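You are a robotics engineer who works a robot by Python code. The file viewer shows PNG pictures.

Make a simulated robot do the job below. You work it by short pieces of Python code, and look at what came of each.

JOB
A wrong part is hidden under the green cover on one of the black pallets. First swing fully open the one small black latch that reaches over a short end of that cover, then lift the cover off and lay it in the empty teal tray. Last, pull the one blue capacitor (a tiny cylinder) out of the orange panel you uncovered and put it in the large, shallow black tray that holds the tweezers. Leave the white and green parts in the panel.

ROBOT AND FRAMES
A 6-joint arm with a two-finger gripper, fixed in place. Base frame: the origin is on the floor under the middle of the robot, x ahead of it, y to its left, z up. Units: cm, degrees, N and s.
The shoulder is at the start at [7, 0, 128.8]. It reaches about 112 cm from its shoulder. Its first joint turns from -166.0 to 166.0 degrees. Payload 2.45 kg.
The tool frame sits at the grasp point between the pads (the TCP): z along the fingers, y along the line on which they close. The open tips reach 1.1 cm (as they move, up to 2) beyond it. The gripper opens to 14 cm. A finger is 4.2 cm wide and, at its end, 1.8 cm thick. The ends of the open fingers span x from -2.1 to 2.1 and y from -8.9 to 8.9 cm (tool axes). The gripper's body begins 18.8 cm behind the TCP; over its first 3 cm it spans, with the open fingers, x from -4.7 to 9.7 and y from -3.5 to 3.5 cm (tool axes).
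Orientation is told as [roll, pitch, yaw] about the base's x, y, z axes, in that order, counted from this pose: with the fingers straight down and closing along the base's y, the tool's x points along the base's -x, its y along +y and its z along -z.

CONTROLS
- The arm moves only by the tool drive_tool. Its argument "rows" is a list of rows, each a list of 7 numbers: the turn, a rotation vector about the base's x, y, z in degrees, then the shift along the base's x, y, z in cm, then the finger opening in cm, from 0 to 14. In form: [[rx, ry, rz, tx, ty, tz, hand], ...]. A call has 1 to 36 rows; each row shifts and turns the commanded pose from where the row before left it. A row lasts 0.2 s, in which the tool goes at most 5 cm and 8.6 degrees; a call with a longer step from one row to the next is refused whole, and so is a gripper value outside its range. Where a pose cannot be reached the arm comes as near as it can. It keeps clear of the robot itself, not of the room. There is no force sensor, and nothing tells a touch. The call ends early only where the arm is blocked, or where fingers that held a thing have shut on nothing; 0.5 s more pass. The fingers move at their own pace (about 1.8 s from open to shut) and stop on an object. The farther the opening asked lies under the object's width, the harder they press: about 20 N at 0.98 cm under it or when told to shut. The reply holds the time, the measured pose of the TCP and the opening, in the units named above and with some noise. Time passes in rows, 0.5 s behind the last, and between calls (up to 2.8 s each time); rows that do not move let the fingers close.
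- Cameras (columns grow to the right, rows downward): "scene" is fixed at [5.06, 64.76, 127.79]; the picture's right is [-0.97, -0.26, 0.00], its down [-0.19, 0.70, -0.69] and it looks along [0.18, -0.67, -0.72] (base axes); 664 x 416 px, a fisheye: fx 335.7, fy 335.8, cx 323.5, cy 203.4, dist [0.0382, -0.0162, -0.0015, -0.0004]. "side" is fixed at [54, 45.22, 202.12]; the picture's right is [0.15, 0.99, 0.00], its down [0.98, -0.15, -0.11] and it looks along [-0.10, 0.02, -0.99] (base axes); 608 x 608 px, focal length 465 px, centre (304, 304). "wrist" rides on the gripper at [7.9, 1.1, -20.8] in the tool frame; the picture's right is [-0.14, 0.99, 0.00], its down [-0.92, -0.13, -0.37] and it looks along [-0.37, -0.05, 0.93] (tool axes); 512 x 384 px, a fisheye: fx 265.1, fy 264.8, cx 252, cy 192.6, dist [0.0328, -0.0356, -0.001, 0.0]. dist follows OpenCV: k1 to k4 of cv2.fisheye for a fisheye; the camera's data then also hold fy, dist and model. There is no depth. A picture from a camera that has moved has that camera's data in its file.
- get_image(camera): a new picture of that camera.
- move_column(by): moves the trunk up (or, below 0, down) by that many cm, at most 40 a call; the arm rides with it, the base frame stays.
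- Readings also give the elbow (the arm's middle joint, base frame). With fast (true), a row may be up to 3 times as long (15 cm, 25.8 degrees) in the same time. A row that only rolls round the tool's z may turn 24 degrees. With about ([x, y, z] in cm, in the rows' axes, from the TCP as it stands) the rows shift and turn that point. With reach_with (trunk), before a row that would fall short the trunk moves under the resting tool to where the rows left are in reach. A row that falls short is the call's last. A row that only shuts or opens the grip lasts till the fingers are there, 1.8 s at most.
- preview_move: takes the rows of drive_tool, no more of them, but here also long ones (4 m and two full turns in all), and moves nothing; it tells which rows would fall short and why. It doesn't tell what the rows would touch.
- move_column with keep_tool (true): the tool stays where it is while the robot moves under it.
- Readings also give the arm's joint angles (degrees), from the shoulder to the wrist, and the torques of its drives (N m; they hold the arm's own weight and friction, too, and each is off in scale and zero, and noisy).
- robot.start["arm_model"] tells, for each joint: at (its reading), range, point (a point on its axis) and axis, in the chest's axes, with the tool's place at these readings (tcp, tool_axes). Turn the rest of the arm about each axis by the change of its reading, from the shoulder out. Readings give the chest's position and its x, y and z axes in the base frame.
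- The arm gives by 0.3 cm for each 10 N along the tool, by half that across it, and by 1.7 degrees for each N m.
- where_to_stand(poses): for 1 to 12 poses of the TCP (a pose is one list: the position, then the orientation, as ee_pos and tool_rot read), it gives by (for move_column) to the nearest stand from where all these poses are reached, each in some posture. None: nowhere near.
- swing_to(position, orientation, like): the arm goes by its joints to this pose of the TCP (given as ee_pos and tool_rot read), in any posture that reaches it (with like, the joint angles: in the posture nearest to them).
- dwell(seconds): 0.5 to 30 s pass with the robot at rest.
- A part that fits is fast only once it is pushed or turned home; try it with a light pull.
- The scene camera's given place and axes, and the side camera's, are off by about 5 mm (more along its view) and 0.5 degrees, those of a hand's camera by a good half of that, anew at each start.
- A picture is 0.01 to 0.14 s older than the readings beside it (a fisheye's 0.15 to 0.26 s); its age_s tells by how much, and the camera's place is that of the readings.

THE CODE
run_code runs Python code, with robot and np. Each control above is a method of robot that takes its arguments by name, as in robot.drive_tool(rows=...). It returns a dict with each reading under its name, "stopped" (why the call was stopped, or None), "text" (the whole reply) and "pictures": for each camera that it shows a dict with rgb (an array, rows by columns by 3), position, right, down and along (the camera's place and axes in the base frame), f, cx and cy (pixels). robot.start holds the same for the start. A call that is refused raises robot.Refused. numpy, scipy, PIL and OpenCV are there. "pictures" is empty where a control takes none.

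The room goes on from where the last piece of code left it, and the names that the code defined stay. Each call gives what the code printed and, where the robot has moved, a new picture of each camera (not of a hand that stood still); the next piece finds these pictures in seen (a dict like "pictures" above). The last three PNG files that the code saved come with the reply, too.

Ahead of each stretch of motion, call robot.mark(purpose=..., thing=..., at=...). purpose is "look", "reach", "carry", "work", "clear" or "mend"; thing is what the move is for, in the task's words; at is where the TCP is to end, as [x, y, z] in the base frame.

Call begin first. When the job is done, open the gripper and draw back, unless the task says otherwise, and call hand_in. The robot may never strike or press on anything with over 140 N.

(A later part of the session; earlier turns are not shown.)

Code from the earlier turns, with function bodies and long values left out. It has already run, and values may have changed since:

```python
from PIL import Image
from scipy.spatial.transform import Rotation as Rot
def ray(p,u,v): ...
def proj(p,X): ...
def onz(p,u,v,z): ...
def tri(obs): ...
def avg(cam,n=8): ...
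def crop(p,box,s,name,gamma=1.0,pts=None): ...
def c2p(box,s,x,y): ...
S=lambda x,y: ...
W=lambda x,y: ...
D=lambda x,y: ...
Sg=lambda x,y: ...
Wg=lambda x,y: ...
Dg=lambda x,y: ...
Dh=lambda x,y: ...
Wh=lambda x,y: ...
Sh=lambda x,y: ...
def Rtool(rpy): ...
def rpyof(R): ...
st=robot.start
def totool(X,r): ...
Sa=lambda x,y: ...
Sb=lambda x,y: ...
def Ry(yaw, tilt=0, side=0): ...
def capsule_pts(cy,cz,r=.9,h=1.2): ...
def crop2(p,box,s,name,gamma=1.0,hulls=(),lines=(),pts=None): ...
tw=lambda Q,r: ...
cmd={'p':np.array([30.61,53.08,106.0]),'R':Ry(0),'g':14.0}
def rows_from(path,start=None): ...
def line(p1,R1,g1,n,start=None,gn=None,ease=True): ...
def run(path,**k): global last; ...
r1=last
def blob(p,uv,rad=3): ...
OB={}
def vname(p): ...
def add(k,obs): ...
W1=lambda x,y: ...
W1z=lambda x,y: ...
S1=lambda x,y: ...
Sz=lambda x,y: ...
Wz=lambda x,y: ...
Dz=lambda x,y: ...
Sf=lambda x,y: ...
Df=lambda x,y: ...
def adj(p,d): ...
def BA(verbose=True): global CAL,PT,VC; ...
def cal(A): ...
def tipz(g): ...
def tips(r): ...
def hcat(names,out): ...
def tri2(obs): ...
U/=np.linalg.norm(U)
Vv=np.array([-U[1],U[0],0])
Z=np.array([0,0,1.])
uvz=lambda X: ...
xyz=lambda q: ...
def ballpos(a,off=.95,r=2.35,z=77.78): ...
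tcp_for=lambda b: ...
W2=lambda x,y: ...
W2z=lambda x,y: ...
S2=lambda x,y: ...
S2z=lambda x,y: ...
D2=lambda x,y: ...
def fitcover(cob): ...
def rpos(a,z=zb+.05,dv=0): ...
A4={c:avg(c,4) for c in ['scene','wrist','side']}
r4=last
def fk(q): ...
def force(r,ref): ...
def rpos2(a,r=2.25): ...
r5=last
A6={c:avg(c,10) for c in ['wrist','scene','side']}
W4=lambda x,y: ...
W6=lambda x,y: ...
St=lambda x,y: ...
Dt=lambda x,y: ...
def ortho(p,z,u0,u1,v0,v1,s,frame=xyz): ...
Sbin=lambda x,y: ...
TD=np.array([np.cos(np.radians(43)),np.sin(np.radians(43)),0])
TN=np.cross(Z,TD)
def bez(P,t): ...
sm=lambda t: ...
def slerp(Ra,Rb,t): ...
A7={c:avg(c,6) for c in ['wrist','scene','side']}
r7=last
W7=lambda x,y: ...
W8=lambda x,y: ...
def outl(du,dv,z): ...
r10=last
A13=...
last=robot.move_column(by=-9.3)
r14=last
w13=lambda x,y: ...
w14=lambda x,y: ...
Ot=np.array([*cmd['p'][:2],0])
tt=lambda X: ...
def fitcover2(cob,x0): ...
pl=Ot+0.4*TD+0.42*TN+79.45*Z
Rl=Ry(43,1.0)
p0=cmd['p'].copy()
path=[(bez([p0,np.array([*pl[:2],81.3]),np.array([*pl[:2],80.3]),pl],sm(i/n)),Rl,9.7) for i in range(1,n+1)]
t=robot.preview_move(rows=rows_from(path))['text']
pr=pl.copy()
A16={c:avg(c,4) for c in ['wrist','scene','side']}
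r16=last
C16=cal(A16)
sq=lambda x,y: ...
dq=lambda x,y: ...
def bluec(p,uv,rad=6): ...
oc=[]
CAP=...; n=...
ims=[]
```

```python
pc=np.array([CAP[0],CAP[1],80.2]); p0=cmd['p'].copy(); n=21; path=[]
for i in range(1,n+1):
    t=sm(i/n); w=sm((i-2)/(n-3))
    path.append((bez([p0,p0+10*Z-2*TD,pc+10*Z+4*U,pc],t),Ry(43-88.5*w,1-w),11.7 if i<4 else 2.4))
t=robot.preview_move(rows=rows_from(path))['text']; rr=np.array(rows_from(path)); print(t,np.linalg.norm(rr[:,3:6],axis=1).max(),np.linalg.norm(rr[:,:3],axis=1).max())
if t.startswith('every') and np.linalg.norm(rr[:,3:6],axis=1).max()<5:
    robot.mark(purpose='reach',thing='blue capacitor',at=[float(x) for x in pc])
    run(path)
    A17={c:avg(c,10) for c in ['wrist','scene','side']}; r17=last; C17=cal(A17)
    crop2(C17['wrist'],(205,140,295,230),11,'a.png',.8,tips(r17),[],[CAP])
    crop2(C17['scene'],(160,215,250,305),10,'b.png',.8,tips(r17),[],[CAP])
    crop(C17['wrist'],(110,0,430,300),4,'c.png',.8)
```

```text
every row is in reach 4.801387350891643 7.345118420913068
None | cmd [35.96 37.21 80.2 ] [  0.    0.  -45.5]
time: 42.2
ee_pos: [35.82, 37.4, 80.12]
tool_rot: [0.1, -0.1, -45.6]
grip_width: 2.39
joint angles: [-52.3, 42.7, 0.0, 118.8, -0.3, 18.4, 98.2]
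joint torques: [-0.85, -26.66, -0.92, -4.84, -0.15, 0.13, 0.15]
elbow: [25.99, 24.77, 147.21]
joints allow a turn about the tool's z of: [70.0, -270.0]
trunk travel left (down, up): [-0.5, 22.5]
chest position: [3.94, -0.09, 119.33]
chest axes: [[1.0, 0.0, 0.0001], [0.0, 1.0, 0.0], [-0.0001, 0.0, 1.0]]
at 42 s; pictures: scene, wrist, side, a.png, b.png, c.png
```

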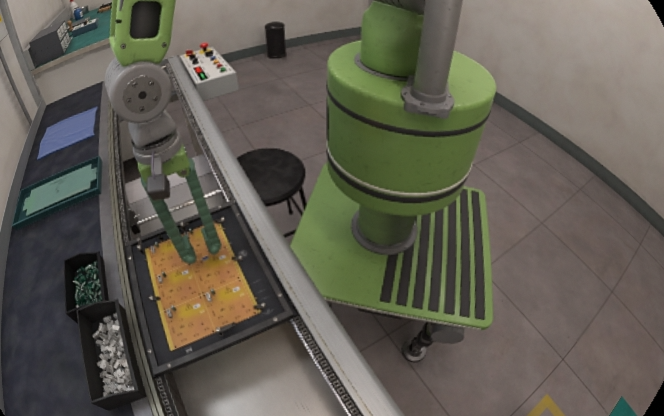

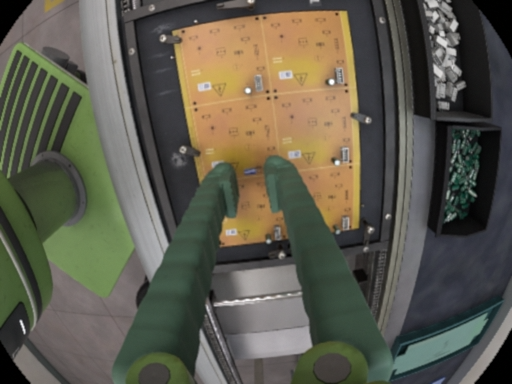

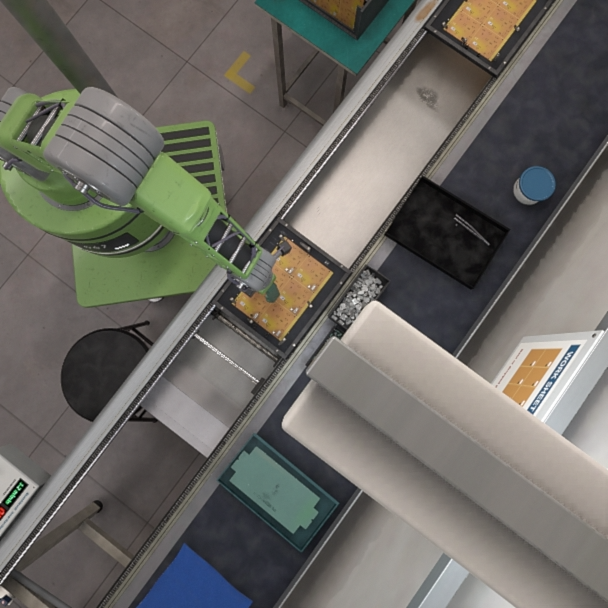

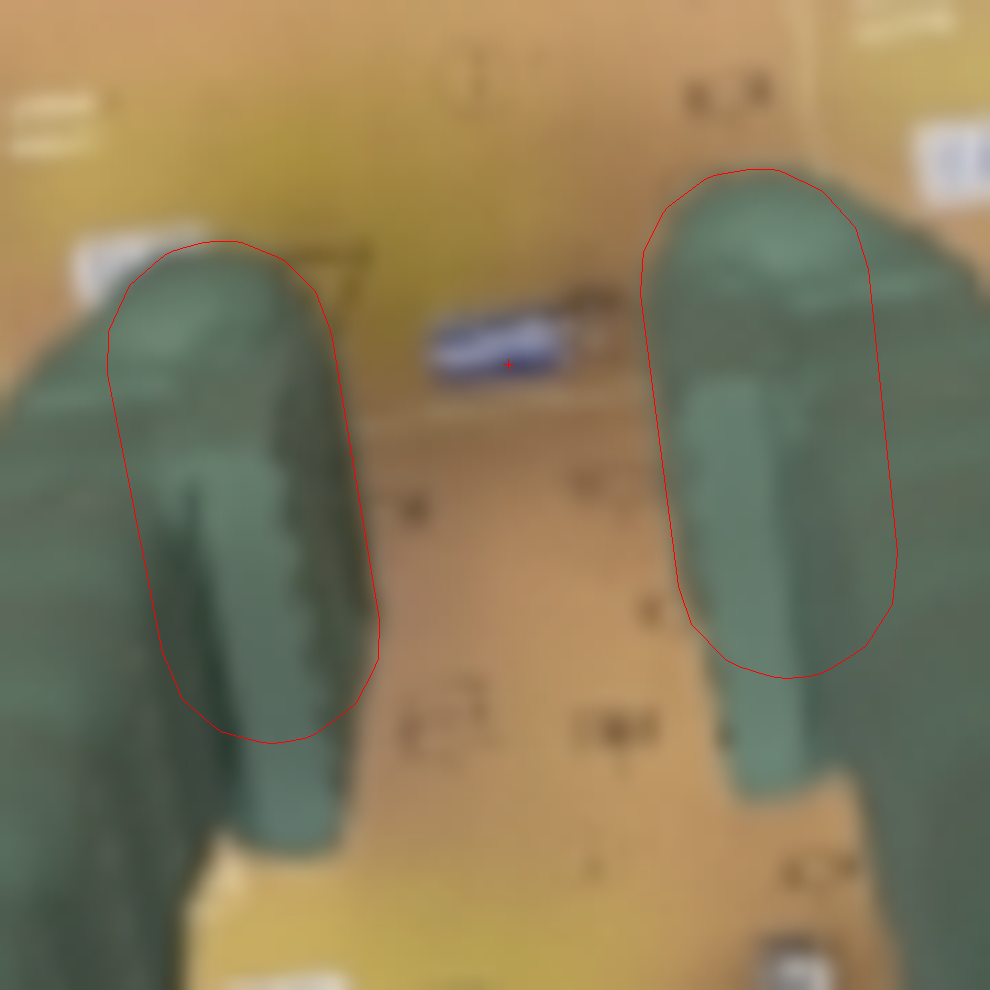

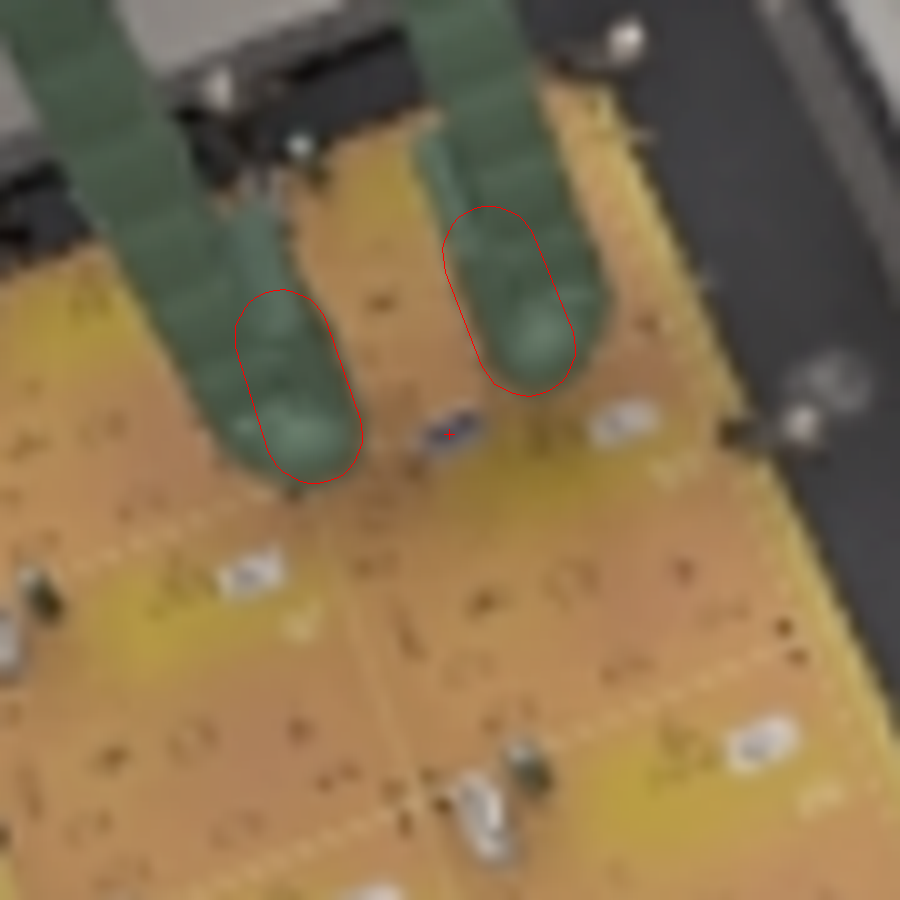

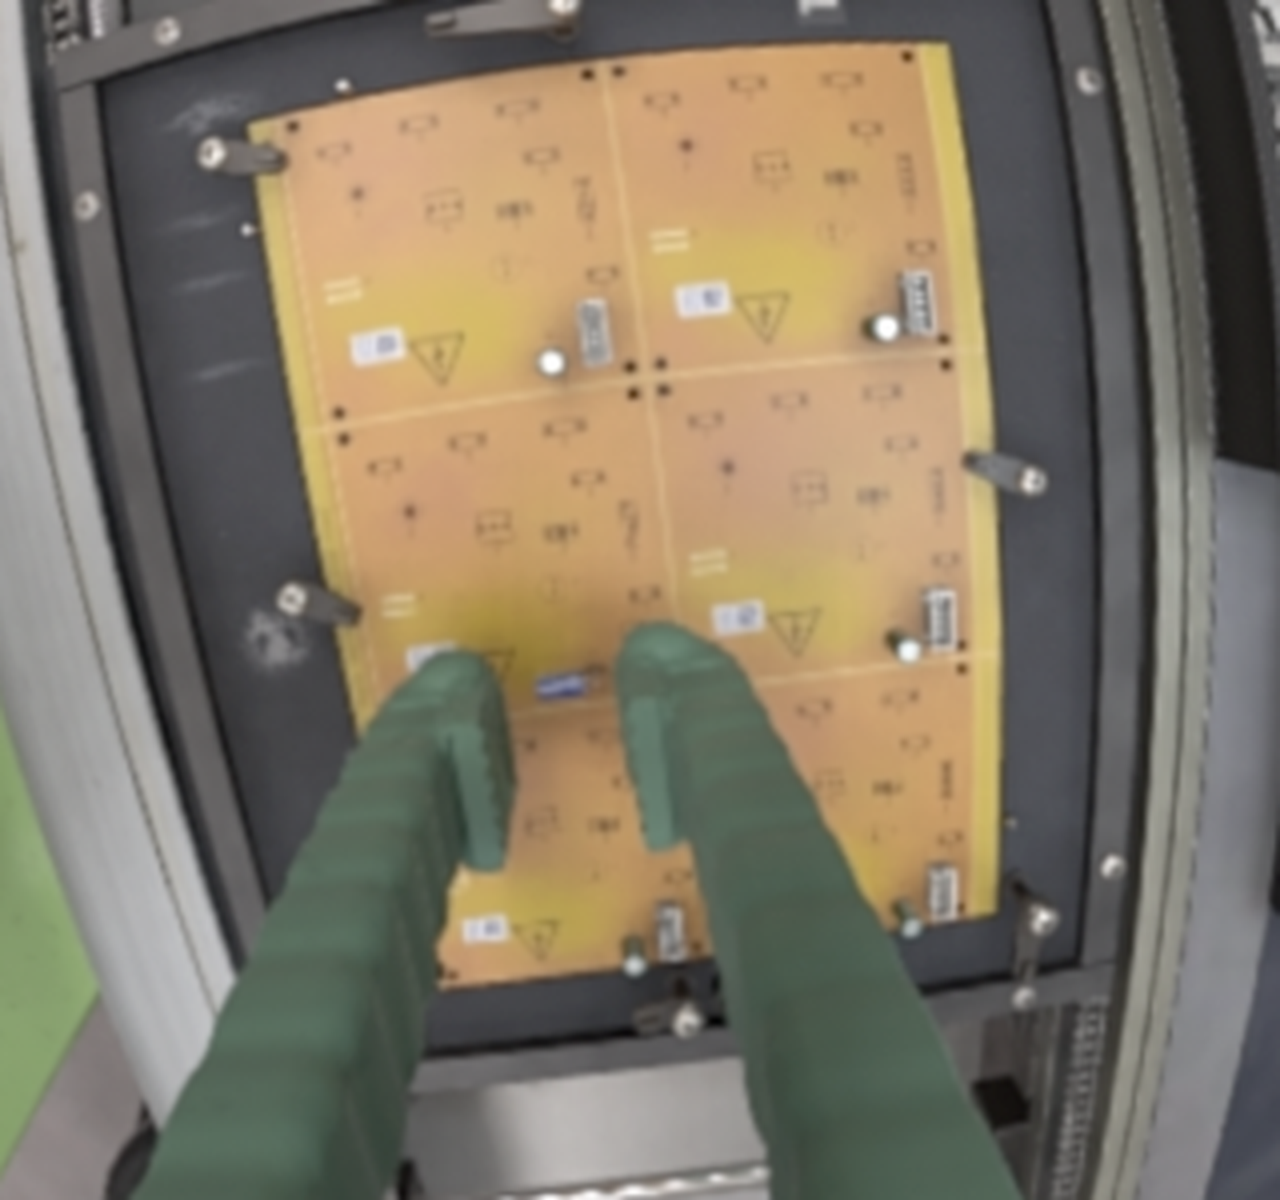

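```python
pd=pc-0.1*Vv; pd[2]=77.92
robot.mark(purpose='reach',thing='blue capacitor',at=[float(x) for x in pd])
run(line(pd,cmd['R'],1.9,6))
print(force(last,r17).round(1))
A18={c:avg(c,8) for c in ['wrist','scene']}; r18=last; C18=cal(A18)
print(A18['wrist']['position']-cmd['R']@[7.9,1.1,-20.8],A17['wrist']['position']-cmd['R']@[7.9,1.1,-20.8])
crop2(C18['wrist'],(205,140,295,230),11,'a.png',.8,tips(r18),[],[CAP])
crop2(C18['scene'],(160,215,250,305),10,'b.png',.8,tips(r18),[],[CAP])
def feats(r):
    t,ax,pt=fk(r['joint angles']); e=np.cross(ax[1],[0,0,1.]); return [(pt[3]-pt[1])@e,(pt[3]-pt[1])[2],(pt[5]-pt[3])@e,(t-pt[5])@e]
free=[st,r1,r4,r5,r7,r10,r16,r17]
co=np.linalg.lstsq([feats(r) for r in free],[r['joint torques'][1] for r in free],rcond=None)[0]
print([round(r['joint torques'][1]-feats(r)@co,2) for r in free+[r18]])
```

```text
None | cmd [35.89 37.14 77.92] [  0.    0.  -45.5]
time: 43.5
ee_pos: [35.75, 37.25, 78.01]
tool_rot: [0.1, -0.1, -45.6]
grip_width: 1.96
joint angles: [-52.3, 45.5, 0.0, 118.2, -0.4, 16.2, 98.3]
joint torques: [-0.14, -27.26, -1.01, -4.19, 0.02, 0.15, 0.09]
elbow: [26.52, 25.81, 146.1]
joints allow a turn about the tool's z of: [70.0, -270.0]
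trunk travel left (down, up): [-0.5, 22.5]
chest position: [3.95, -0.1, 119.33]
chest axes: [[1.0, 0.0, 0.0], [0.0, 1.0, 0.0], [0.0, 0.0, 1.0]]
[ 0.7 -0.3  0.3]
[35.90260769 37.24432126 78.07      ] [35.84260769 37.36432126 80.11      ]
[np.float64(0.17), np.float64(-0.34), np.float64(-0.17), np.float64(0.31), np.float64(0.08), np.float64(0.19), np.float64(-0.03), np.float64(-0.2), np.float64(-0.3)]
at 43 s; pictures: scene, wrist, side, a.png, b.png
```

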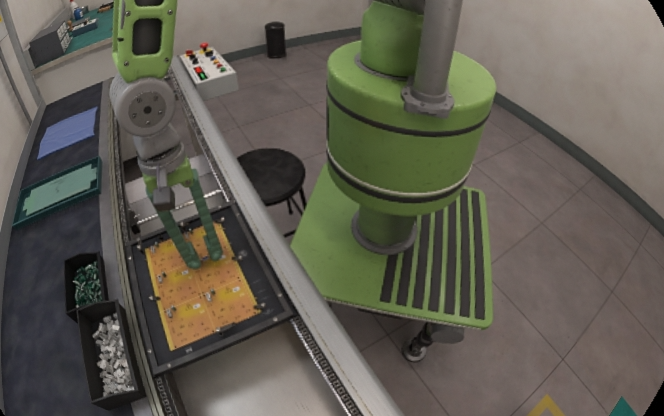

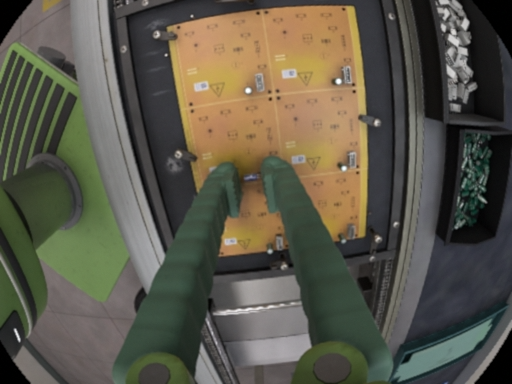

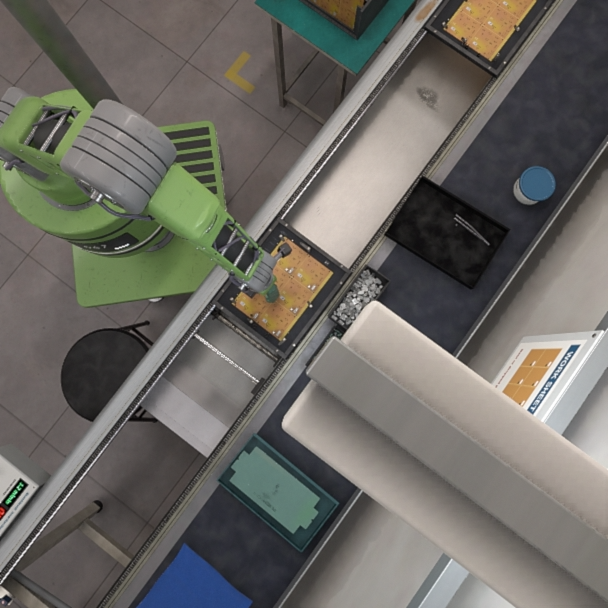

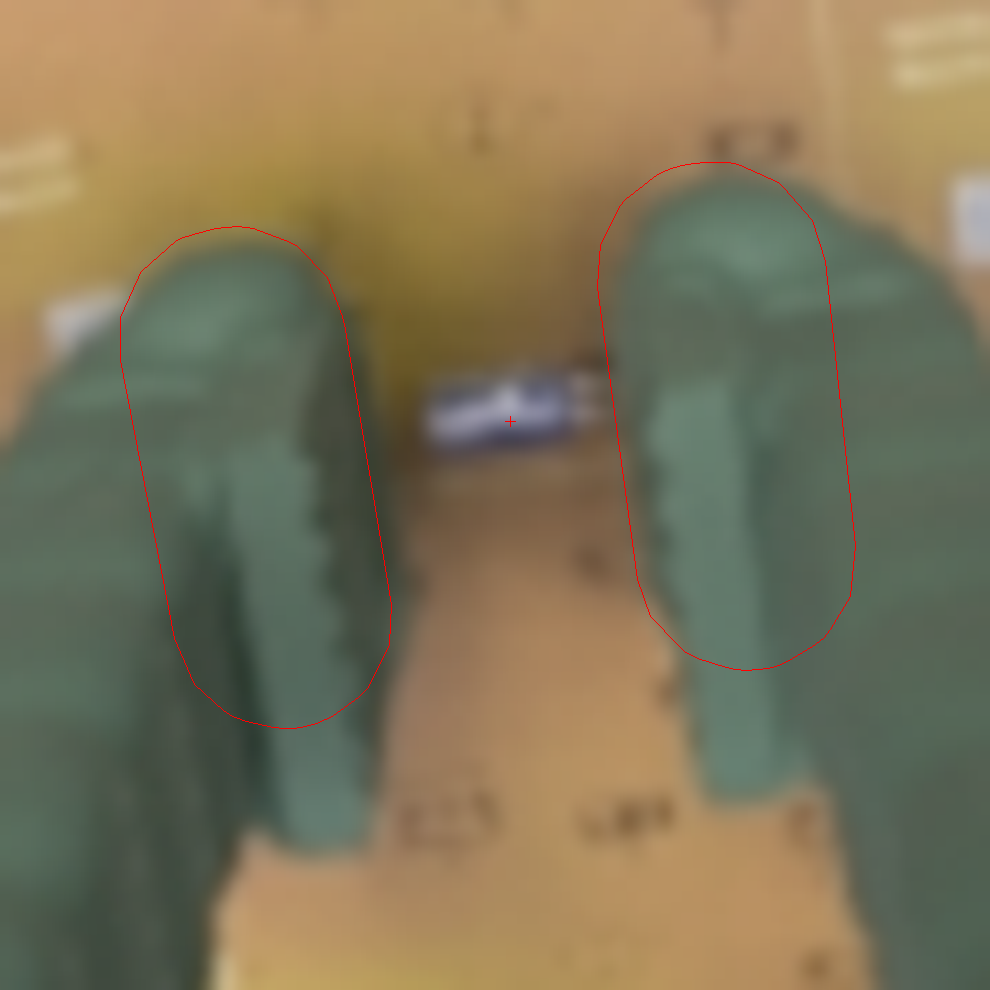

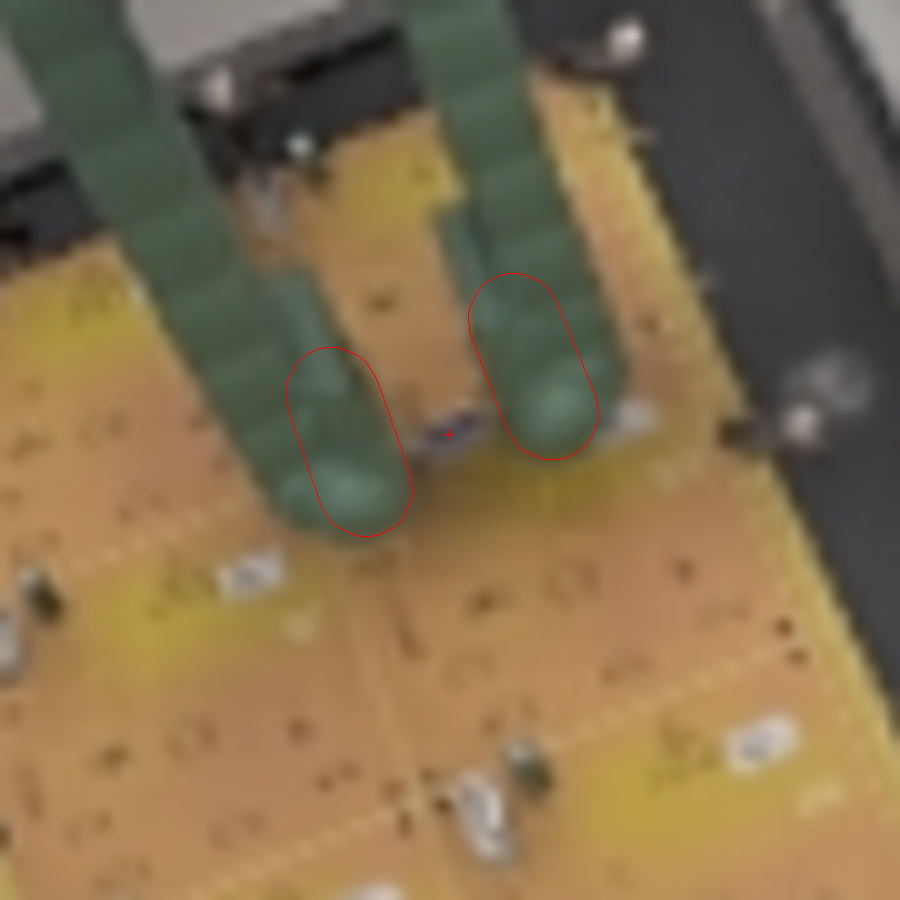

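```python
res=lambda r:r['joint torques'][1]-feats(r)@co
robot.mark(purpose='reach',thing='blue capacitor',at=[float(pd[0]),float(pd[1]),77.7])
for dz in (.24,.18,.18):
    run([(cmd['p']-dz*Z,cmd['R'],1.9)]); print('res',res(last),force(last,r18).round(1))
    if res(last)>0.8: break
A19={c:avg(c,6) for c in ['wrist']}; r19=last; C19=cal(A19)
print(A19['wrist']['position']-cmd['R']@[7.9,1.1,-20.8])
crop2(C19['wrist'],(205,140,295,230),11,'a.png',.8)
```

```text
None | cmd [35.89 37.14 77.68] [  0.    0.  -45.5]
time: 43.8
ee_pos: [35.76, 37.23, 77.99]
tool_rot: [0.2, -0.1, -45.6]
grip_width: 1.96
joint angles: [-52.3, 45.6, 0.0, 118.2, -0.3, 16.0, 98.1]
joint torques: [1.06, -23.08, -1.05, -3.37, -0.28, 0.14, 0.1]
elbow: [26.52, 25.81, 146.1]
joints allow a turn about the tool's z of: [70.0, -270.0]
trunk travel left (down, up): [-0.5, 22.5]
chest position: [3.91, -0.12, 119.34]
chest axes: [[1.0, 0.0, 0.0004], [0.0, 1.0, 0.0002], [-0.0004, -0.0002, 1.0]]
res 3.89652839678649 [ 2.7  0.5 -8.4]
[35.90260769 37.19432126 78.07      ]
at 44 s; pictures: scene, wrist, side, a.png
```

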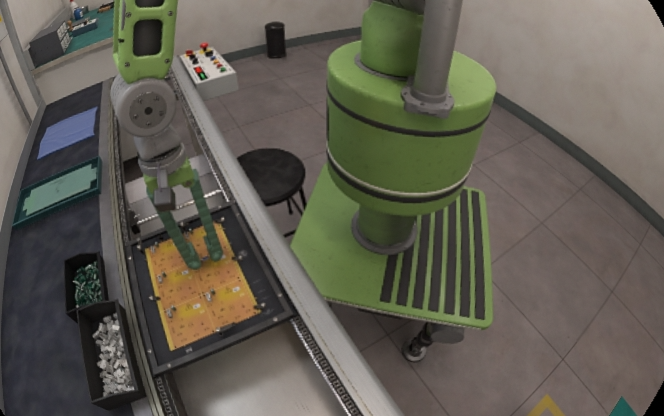

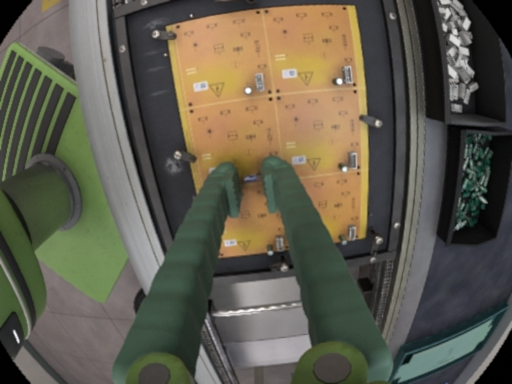

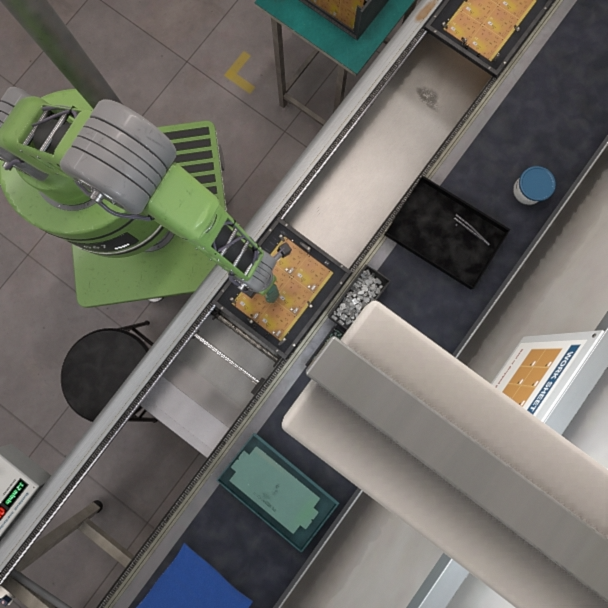

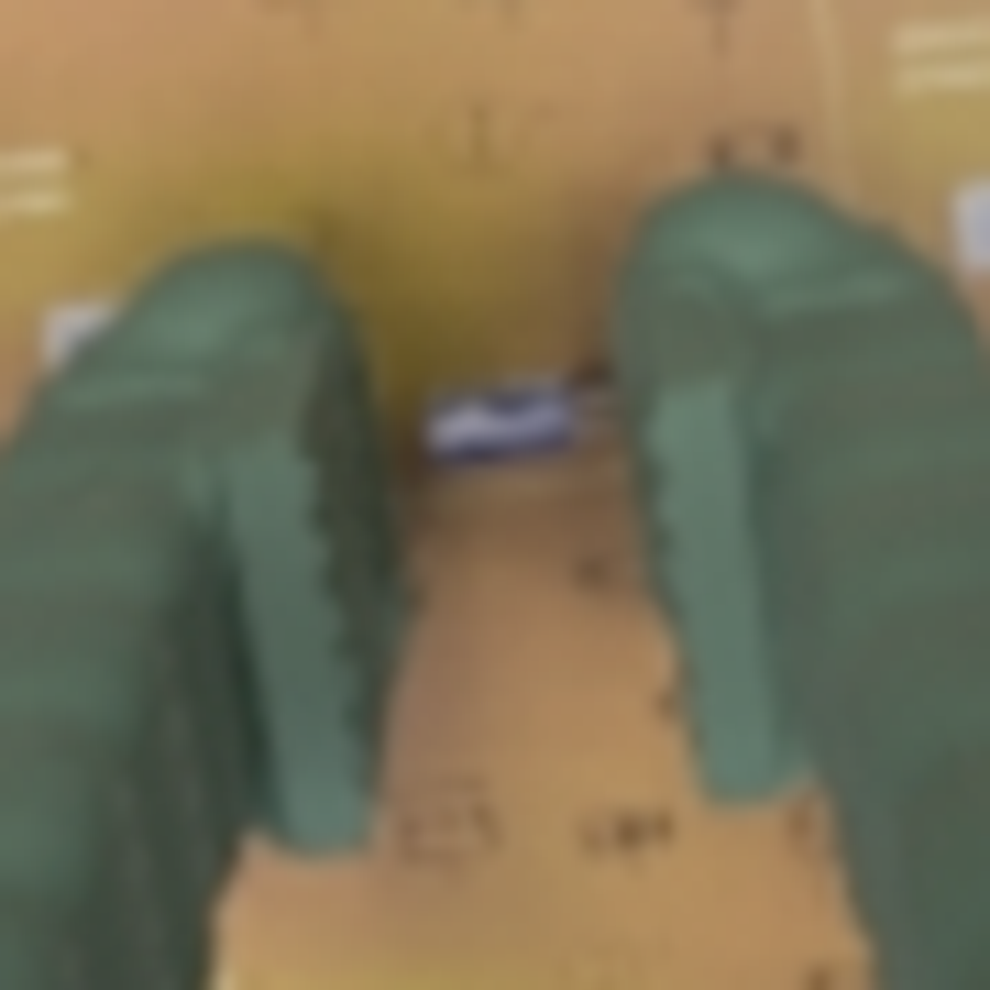

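```python
pq=cmd['p'].copy(); pq[2]=77.82
robot.mark(purpose='reach',thing='blue capacitor',at=[float(x) for x in pq])
run([(pq,cmd['R'],1.3),(pq,cmd['R'],0.15)]); print('res',res(last),force(last,r18).round(1))
A20={c:avg(c,6) for c in ['wrist']}; r20=last; C20=cal(A20)
print(A20['wrist']['position']-cmd['R']@[7.9,1.1,-20.8])
crop2(C20['wrist'],(205,140,295,230),11,'a.png',.8)
```

```text
None | cmd [35.89 37.14 77.82] [  0.    0.  -45.5]
time: 44.7
ee_pos: [35.76, 37.13, 78.03]
tool_rot: [0.0, 0.1, -45.6]
grip_width: 1.1
joint angles: [-52.1, 45.5, 0.0, 118.3, 0.2, 16.1, 97.6]
joint torques: [-0.12, -24.39, -0.9, -4.86, -0.15, -0.37, 0.08]
elbow: [26.52, 25.81, 146.1]
joints allow a turn about the tool's z of: [70.0, -270.0]
trunk travel left (down, up): [-0.5, 22.5]
chest position: [3.93, -0.12, 119.33]
chest axes: [[1.0, 0.0, 0.0002], [0.0, 1.0, 0.0002], [-0.0002, -0.0002, 1.0]]
res 2.5555990195996543 [ 0.3  1.9 -6.7]
[35.94260769 37.08432126 78.02      ]
at 45 s; pictures: scene, wrist, side, a.png
```

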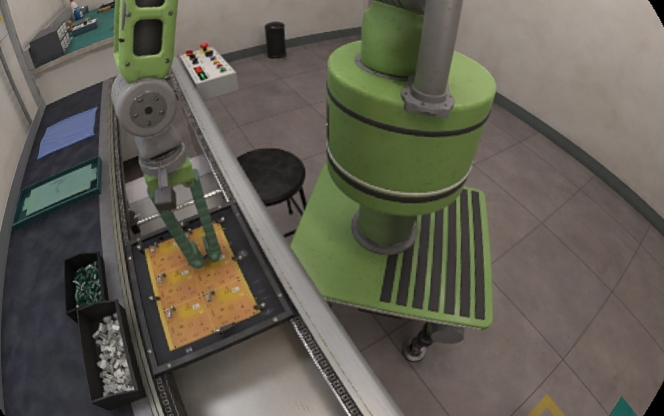

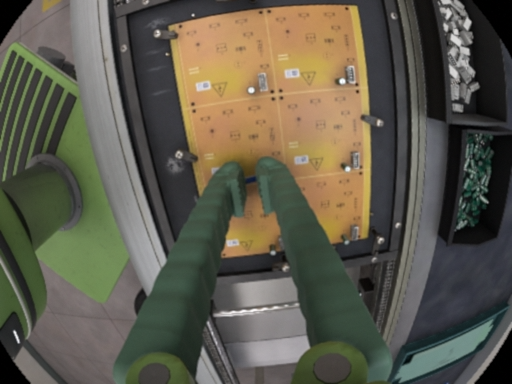

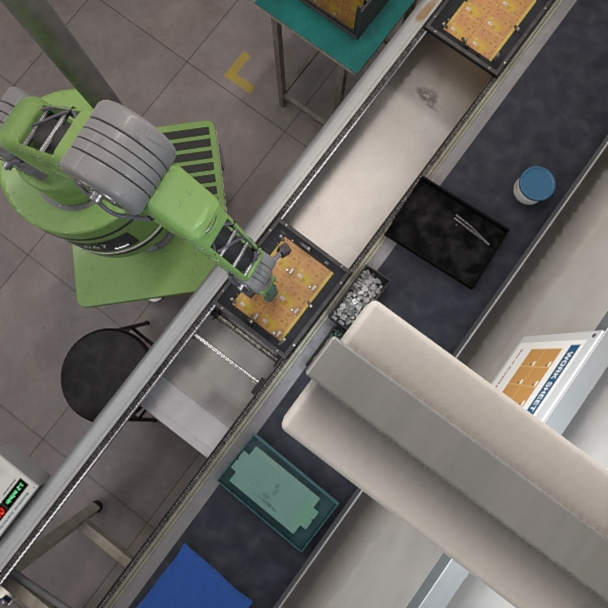

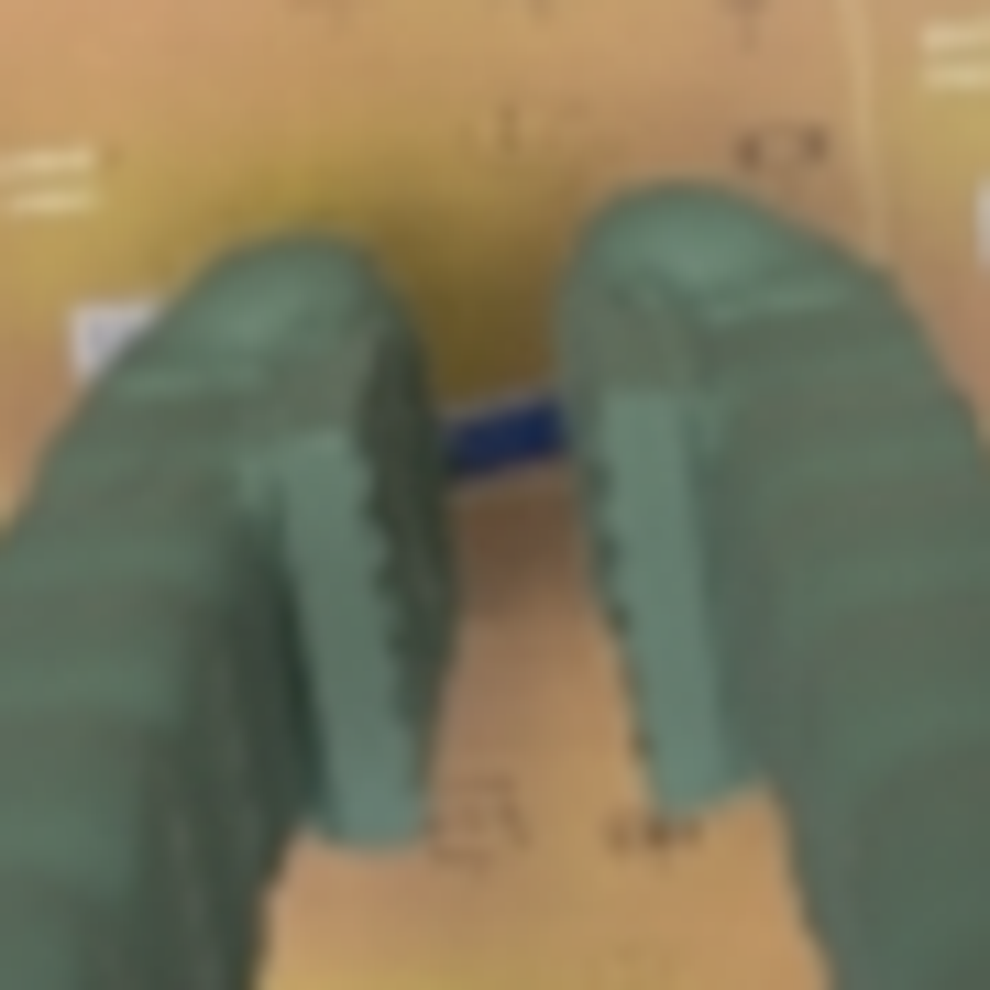

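```python
pu=pq+2.6*Z
robot.mark(purpose='work',thing='blue capacitor',at=[float(x) for x in pu])
run([(pq+h*Z,cmd['R'],0.15) for h in (.12,.28,.5,.8,1.2,1.75,2.3,2.6)]); print('res',res(last))
A21={c:avg(c,6) for c in ['wrist','scene']}; r21=last; C21=cal(A21)
crop2(C21['wrist'],(205,140,295,230),11,'a.png',.8)
crop2(C21['scene'],(160,215,250,305),10,'b.png',.8,[],[],[CAP])
for k in ['b1','b2','b3','b4','bdot','tw','tw2']: print(k,PT[k].round(2))
```

```text
None | cmd [35.89 37.14 80.42] [  0.    0.  -45.5]
time: 46.6
ee_pos: [35.92, 37.17, 80.51]
tool_rot: [0.1, 0.0, -45.6]
grip_width: 1.1
joint angles: [-52.1, 42.3, 0.0, 119.0, 0.0, 18.6, 97.7]
joint torques: [-0.97, -25.66, -0.98, -5.4, -0.12, 0.24, 0.16]
elbow: [25.94, 24.47, 147.36]
joints allow a turn about the tool's z of: [70.0, -270.0]
trunk travel left (down, up): [-0.5, 22.5]
chest position: [3.94, -0.1, 119.33]
chest axes: [[1.0, 0.0, 0.0001], [0.0, 1.0, 0.0], [-0.0001, 0.0, 1.0]]
res 0.7012068907789164
b1 [25.29 70.73 78.29]
b2 [10.86 83.84 78.31]
b3 [ 29.29 104.84  78.32]
b4 [43.73 91.81 78.31]
bdot [25.49 91.34 76.42]
tw [32.41 98.89 77.29]
tw2 [22.65 91.57 76.92]
at 47 s; pictures: scene, wrist, side, a.png, b.png
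```

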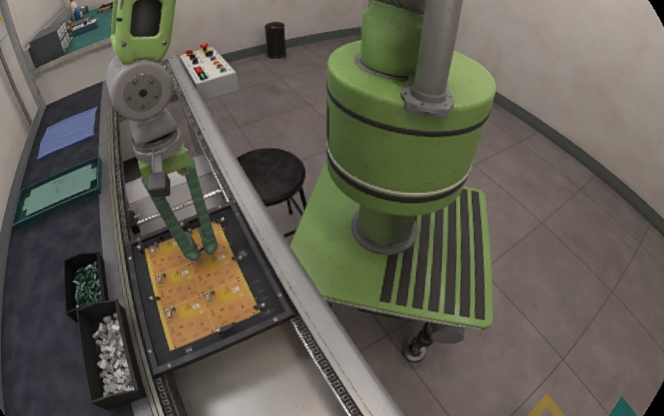

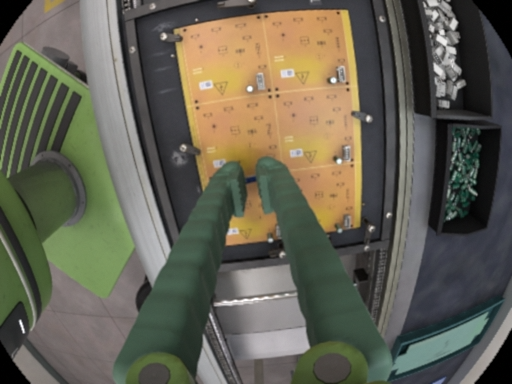

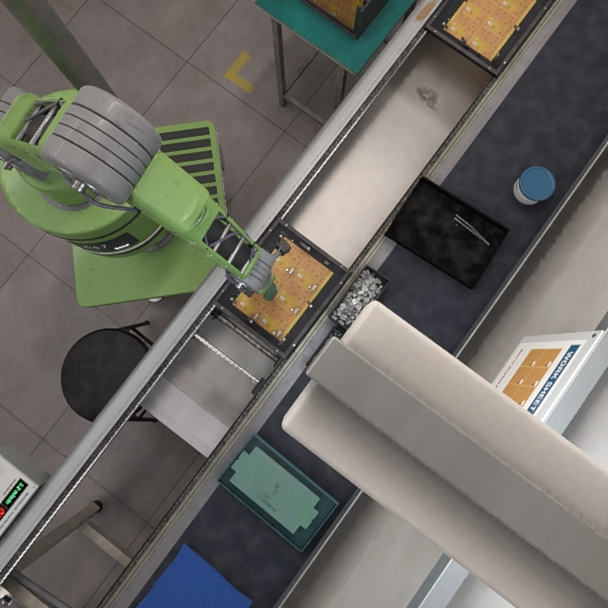

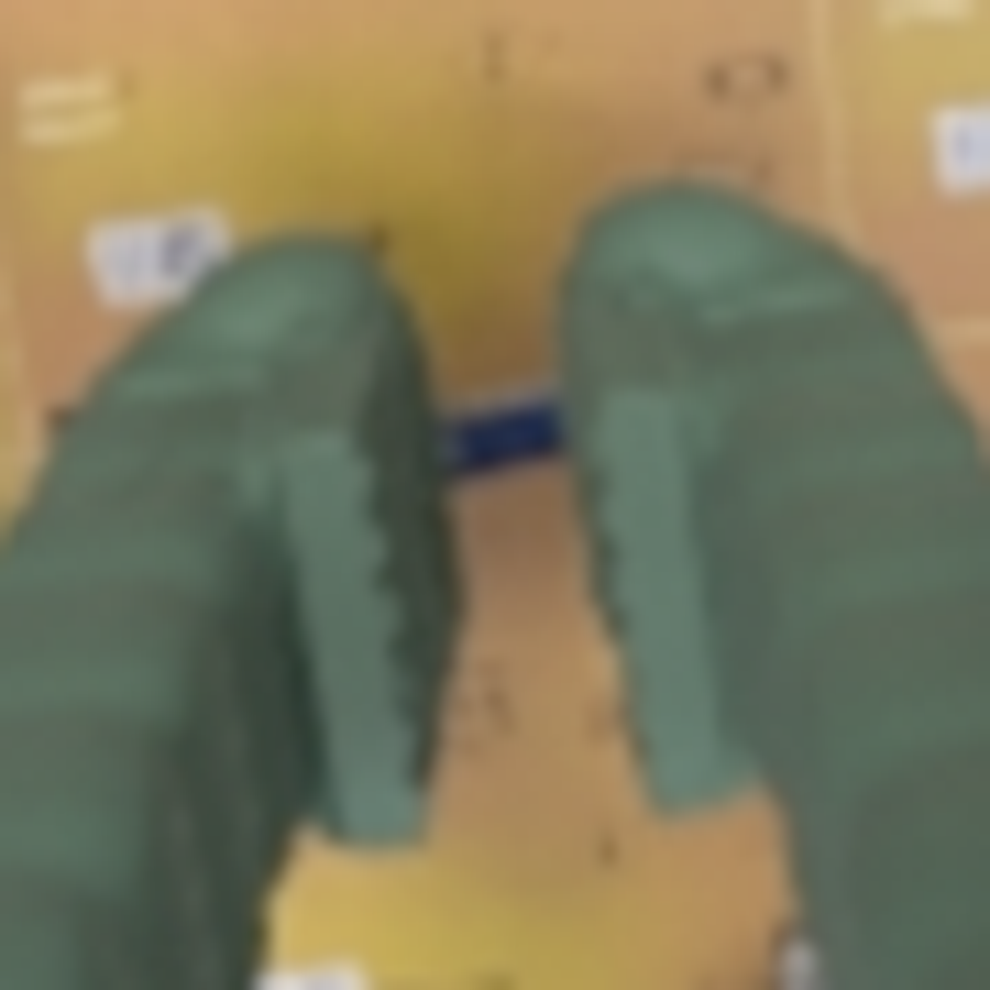

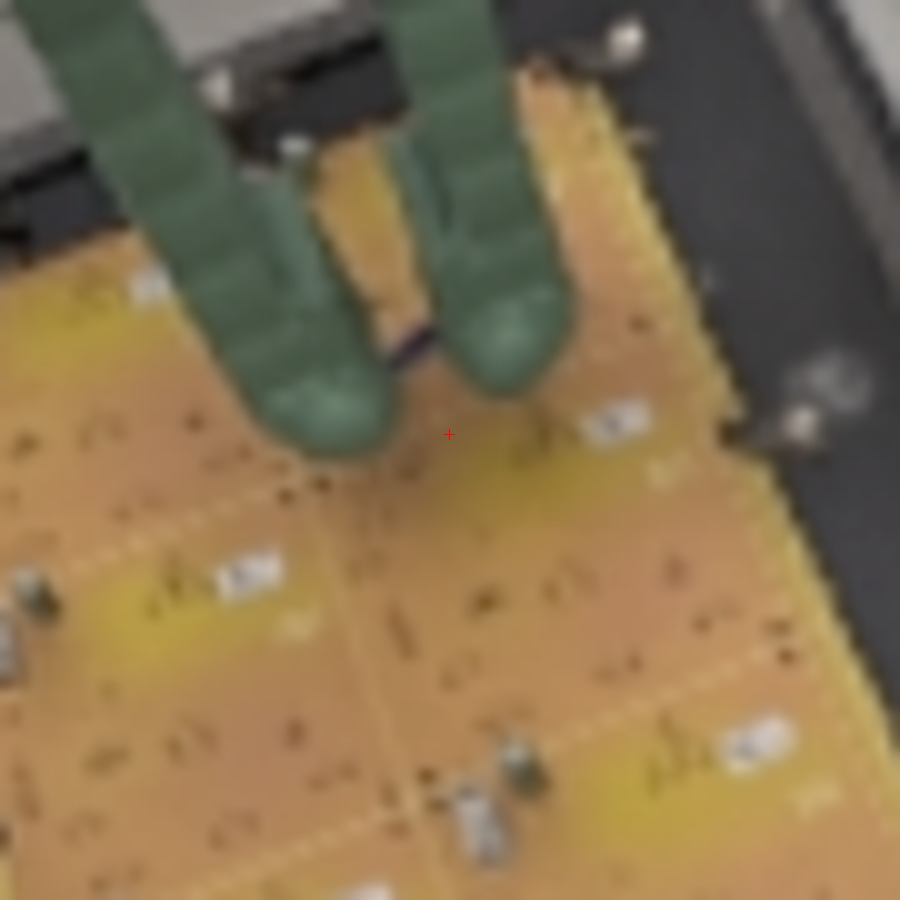

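```python
pt=np.array([25.8,81.3,81.4]); p0=cmd['p'].copy(); Rc=cmd['R']; rad=np.array([18.8,81.4,0]); rad/=np.linalg.norm(rad)
Rt=Rot.from_rotvec(np.cross(rad,Z)*10,degrees=True).as_matrix()@Rc; print(Rt[:,2])
n=20; path=[(bez([p0,p0+7*Z-4*U,pt+7*Z-5*rad,pt],sm(i/n)),slerp(Rc,Rt,sm((i-5)/13)),0.15) for i in range(1,n+1)]
t=robot.preview_move(rows=rows_from(path+[(pt-2.5*Z,Rt,.15)]))['text']; rr=np.array(rows_from(path)); print(t,np.linalg.norm(rr[:,3:6],axis=1).max())
if t.startswith('every'):
    robot.mark(purpose='carry',thing='blue capacitor',at=[float(x) for x in pt])
    run(path); print('res',res(last))
    A22={c:avg(c,5) for c in ['wrist','side']}; r22=last; C22=cal(A22)
    crop2(C22['wrist'],(130,30,490,330),3,'a.png',.6,[],[],[PT[k] for k in ['b1','b2','b3','b4','bdot','tw','tw2']])
```

```text
[ 0.0390768   0.16919425 -0.98480775]
every row is in reach 4.621091599836639
None | cmd [25.8 81.3 81.4] [  8.5   5.4 -45.1]
time: 51.1
ee_pos: [25.82, 81.16, 81.33]
tool_rot: [8.6, 5.2, -45.2]
grip_width: 1.1
joint angles: [-77.1, 76.3, 0.0, 38.6, -0.2, 55.1, 122.8]
joint torques: [-0.41, -39.29, -0.77, -11.33, 0.01, 0.0, 0.06]
elbow: [16.21, 40.34, 125.16]
joints allow a turn about the tool's z of: [50.0, -290.0]
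trunk travel left (down, up): [-0.5, 22.5]
chest position: [3.95, -0.1, 119.33]
chest axes: [[1.0, 0.0, 0.0], [0.0, 1.0, 0.0], [0.0, 0.0, 1.0]]
res -0.05100459517842637
at 51 s; pictures: scene, wrist, side, a.png
```

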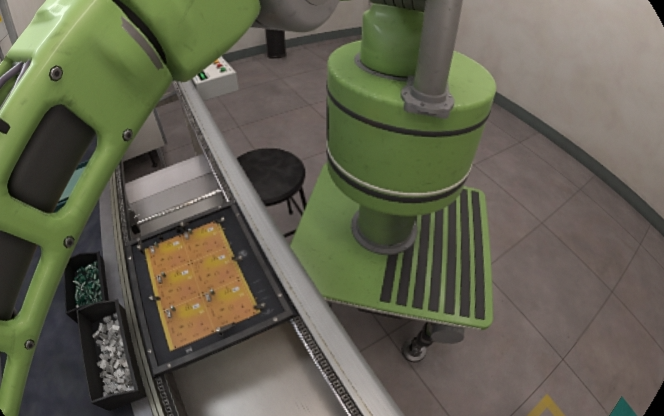

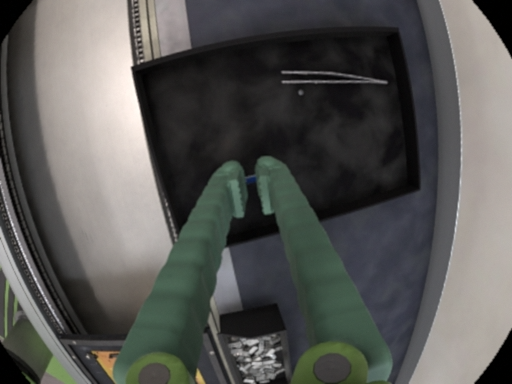

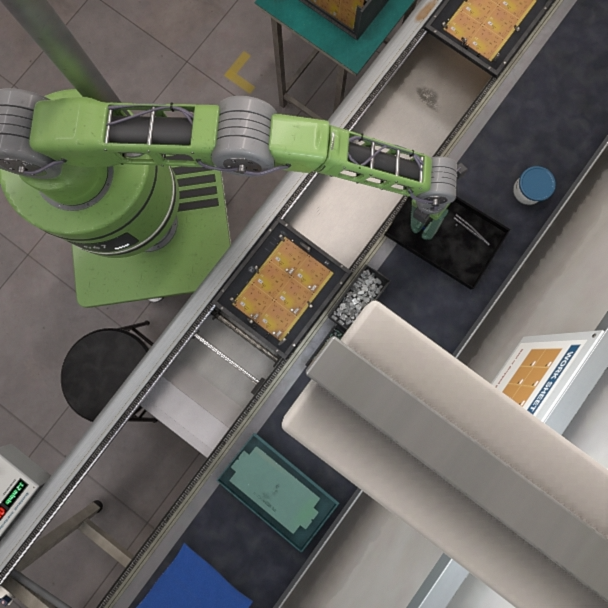

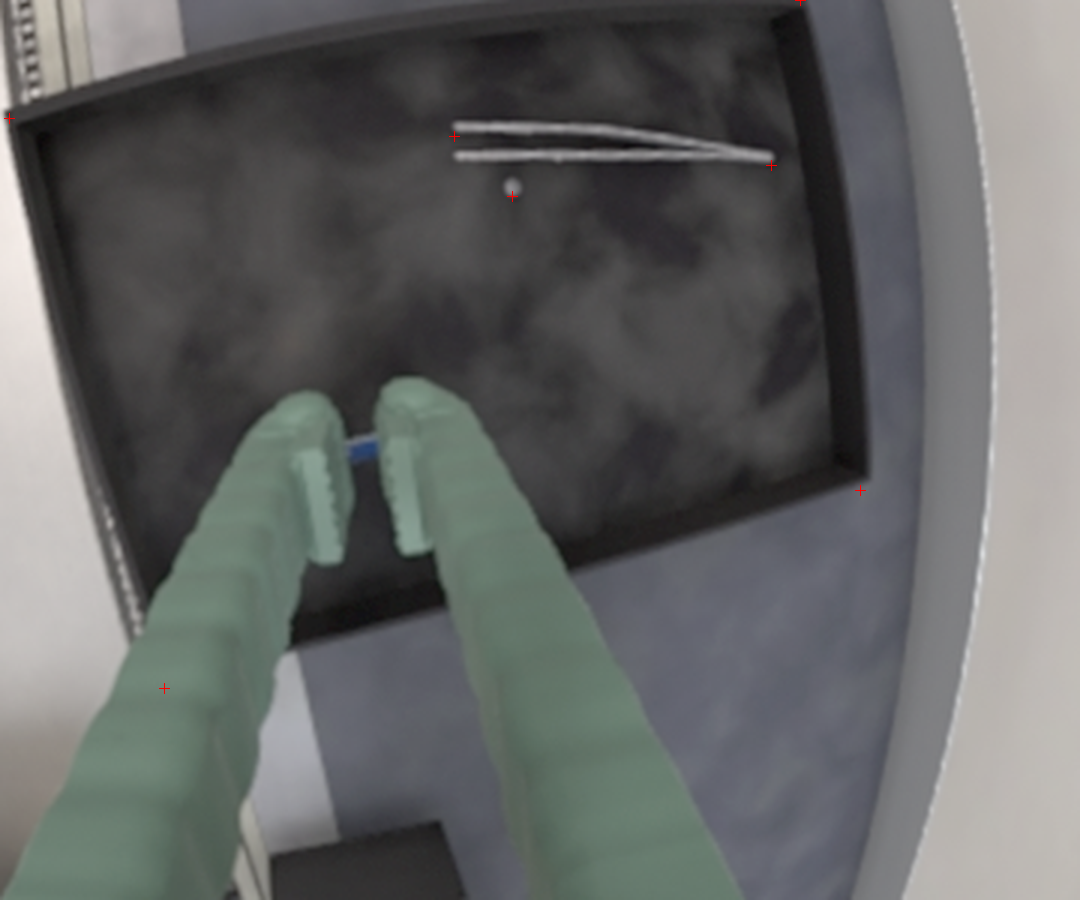

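```python
w22=lambda x,y:(C22['wrist'],c2p((130,30),3,x,y))
for k,o in {'bdot':w22(512,187),'tw':w22(771,159),'tw2':w22(457,127),'b4':w22(872,478),'b2':w22(3,110)}.items():
    X,e=tri([o]+[(VC[v],uv) for v,uv in OB[k].items()]); print(k,X.round(2),e)
pf=pt.copy(); pf[2]=79.75
robot.mark(purpose='carry',thing='blue capacitor',at=[float(x) for x in pf])
run(line(pf,Rt,0.15,5)); print('res',res(last),force(last,r22).round(1))
```

```text
bdot [25.42 91.62 76.  ] [array([-0.,  1.]), array([-0.2, -0.4]), array([ 0.5, -0. ])]
tw [32.37 99.08 77.07] [array([-0.2,  1. ]), array([ 0.2, -0.5]), array([0.2, 0.2])]
tw2 [22.57 91.87 76.53] [array([-0.7,  1.2]), array([ 0.2, -0.6]), array([0.4, 0.3])]
b4 [43.79 92.14 78.22] [array([-2.6,  2.1]), array([-0.1,  0.2]), array([ 1.7, -0.4])]
b2 [10.75 83.89 78.29] [array([1.5, 1.7]), array([-0. , -0.4]), array([ 0.2, -0.5])]
None | cmd [25.8  81.3  79.75] [  8.5   5.4 -45.1]
time: 52.3
ee_pos: [25.85, 81.29, 79.84]
tool_rot: [8.6, 5.2, -45.2]
grip_width: 1.1
joint angles: [-77.1, 77.9, 0.0, 37.7, -0.2, 54.4, 122.7]
joint torques: [-0.59, -38.97, -0.89, -11.05, -0.1, -0.05, 0.13]
elbow: [16.13, 40.24, 124.22]
joints allow a turn about the tool's z of: [50.0, -290.0]
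trunk travel left (down, up): [-0.5, 22.5]
chest position: [3.94, -0.1, 119.33]
chest axes: [[1.0, 0.0, 0.0001], [0.0, 1.0, 0.0], [-0.0001, 0.0, 1.0]]
res 0.3162856615843239 [-0.1  0.3 -0.7]
at 52 s; pictures: scene, wrist, side
```

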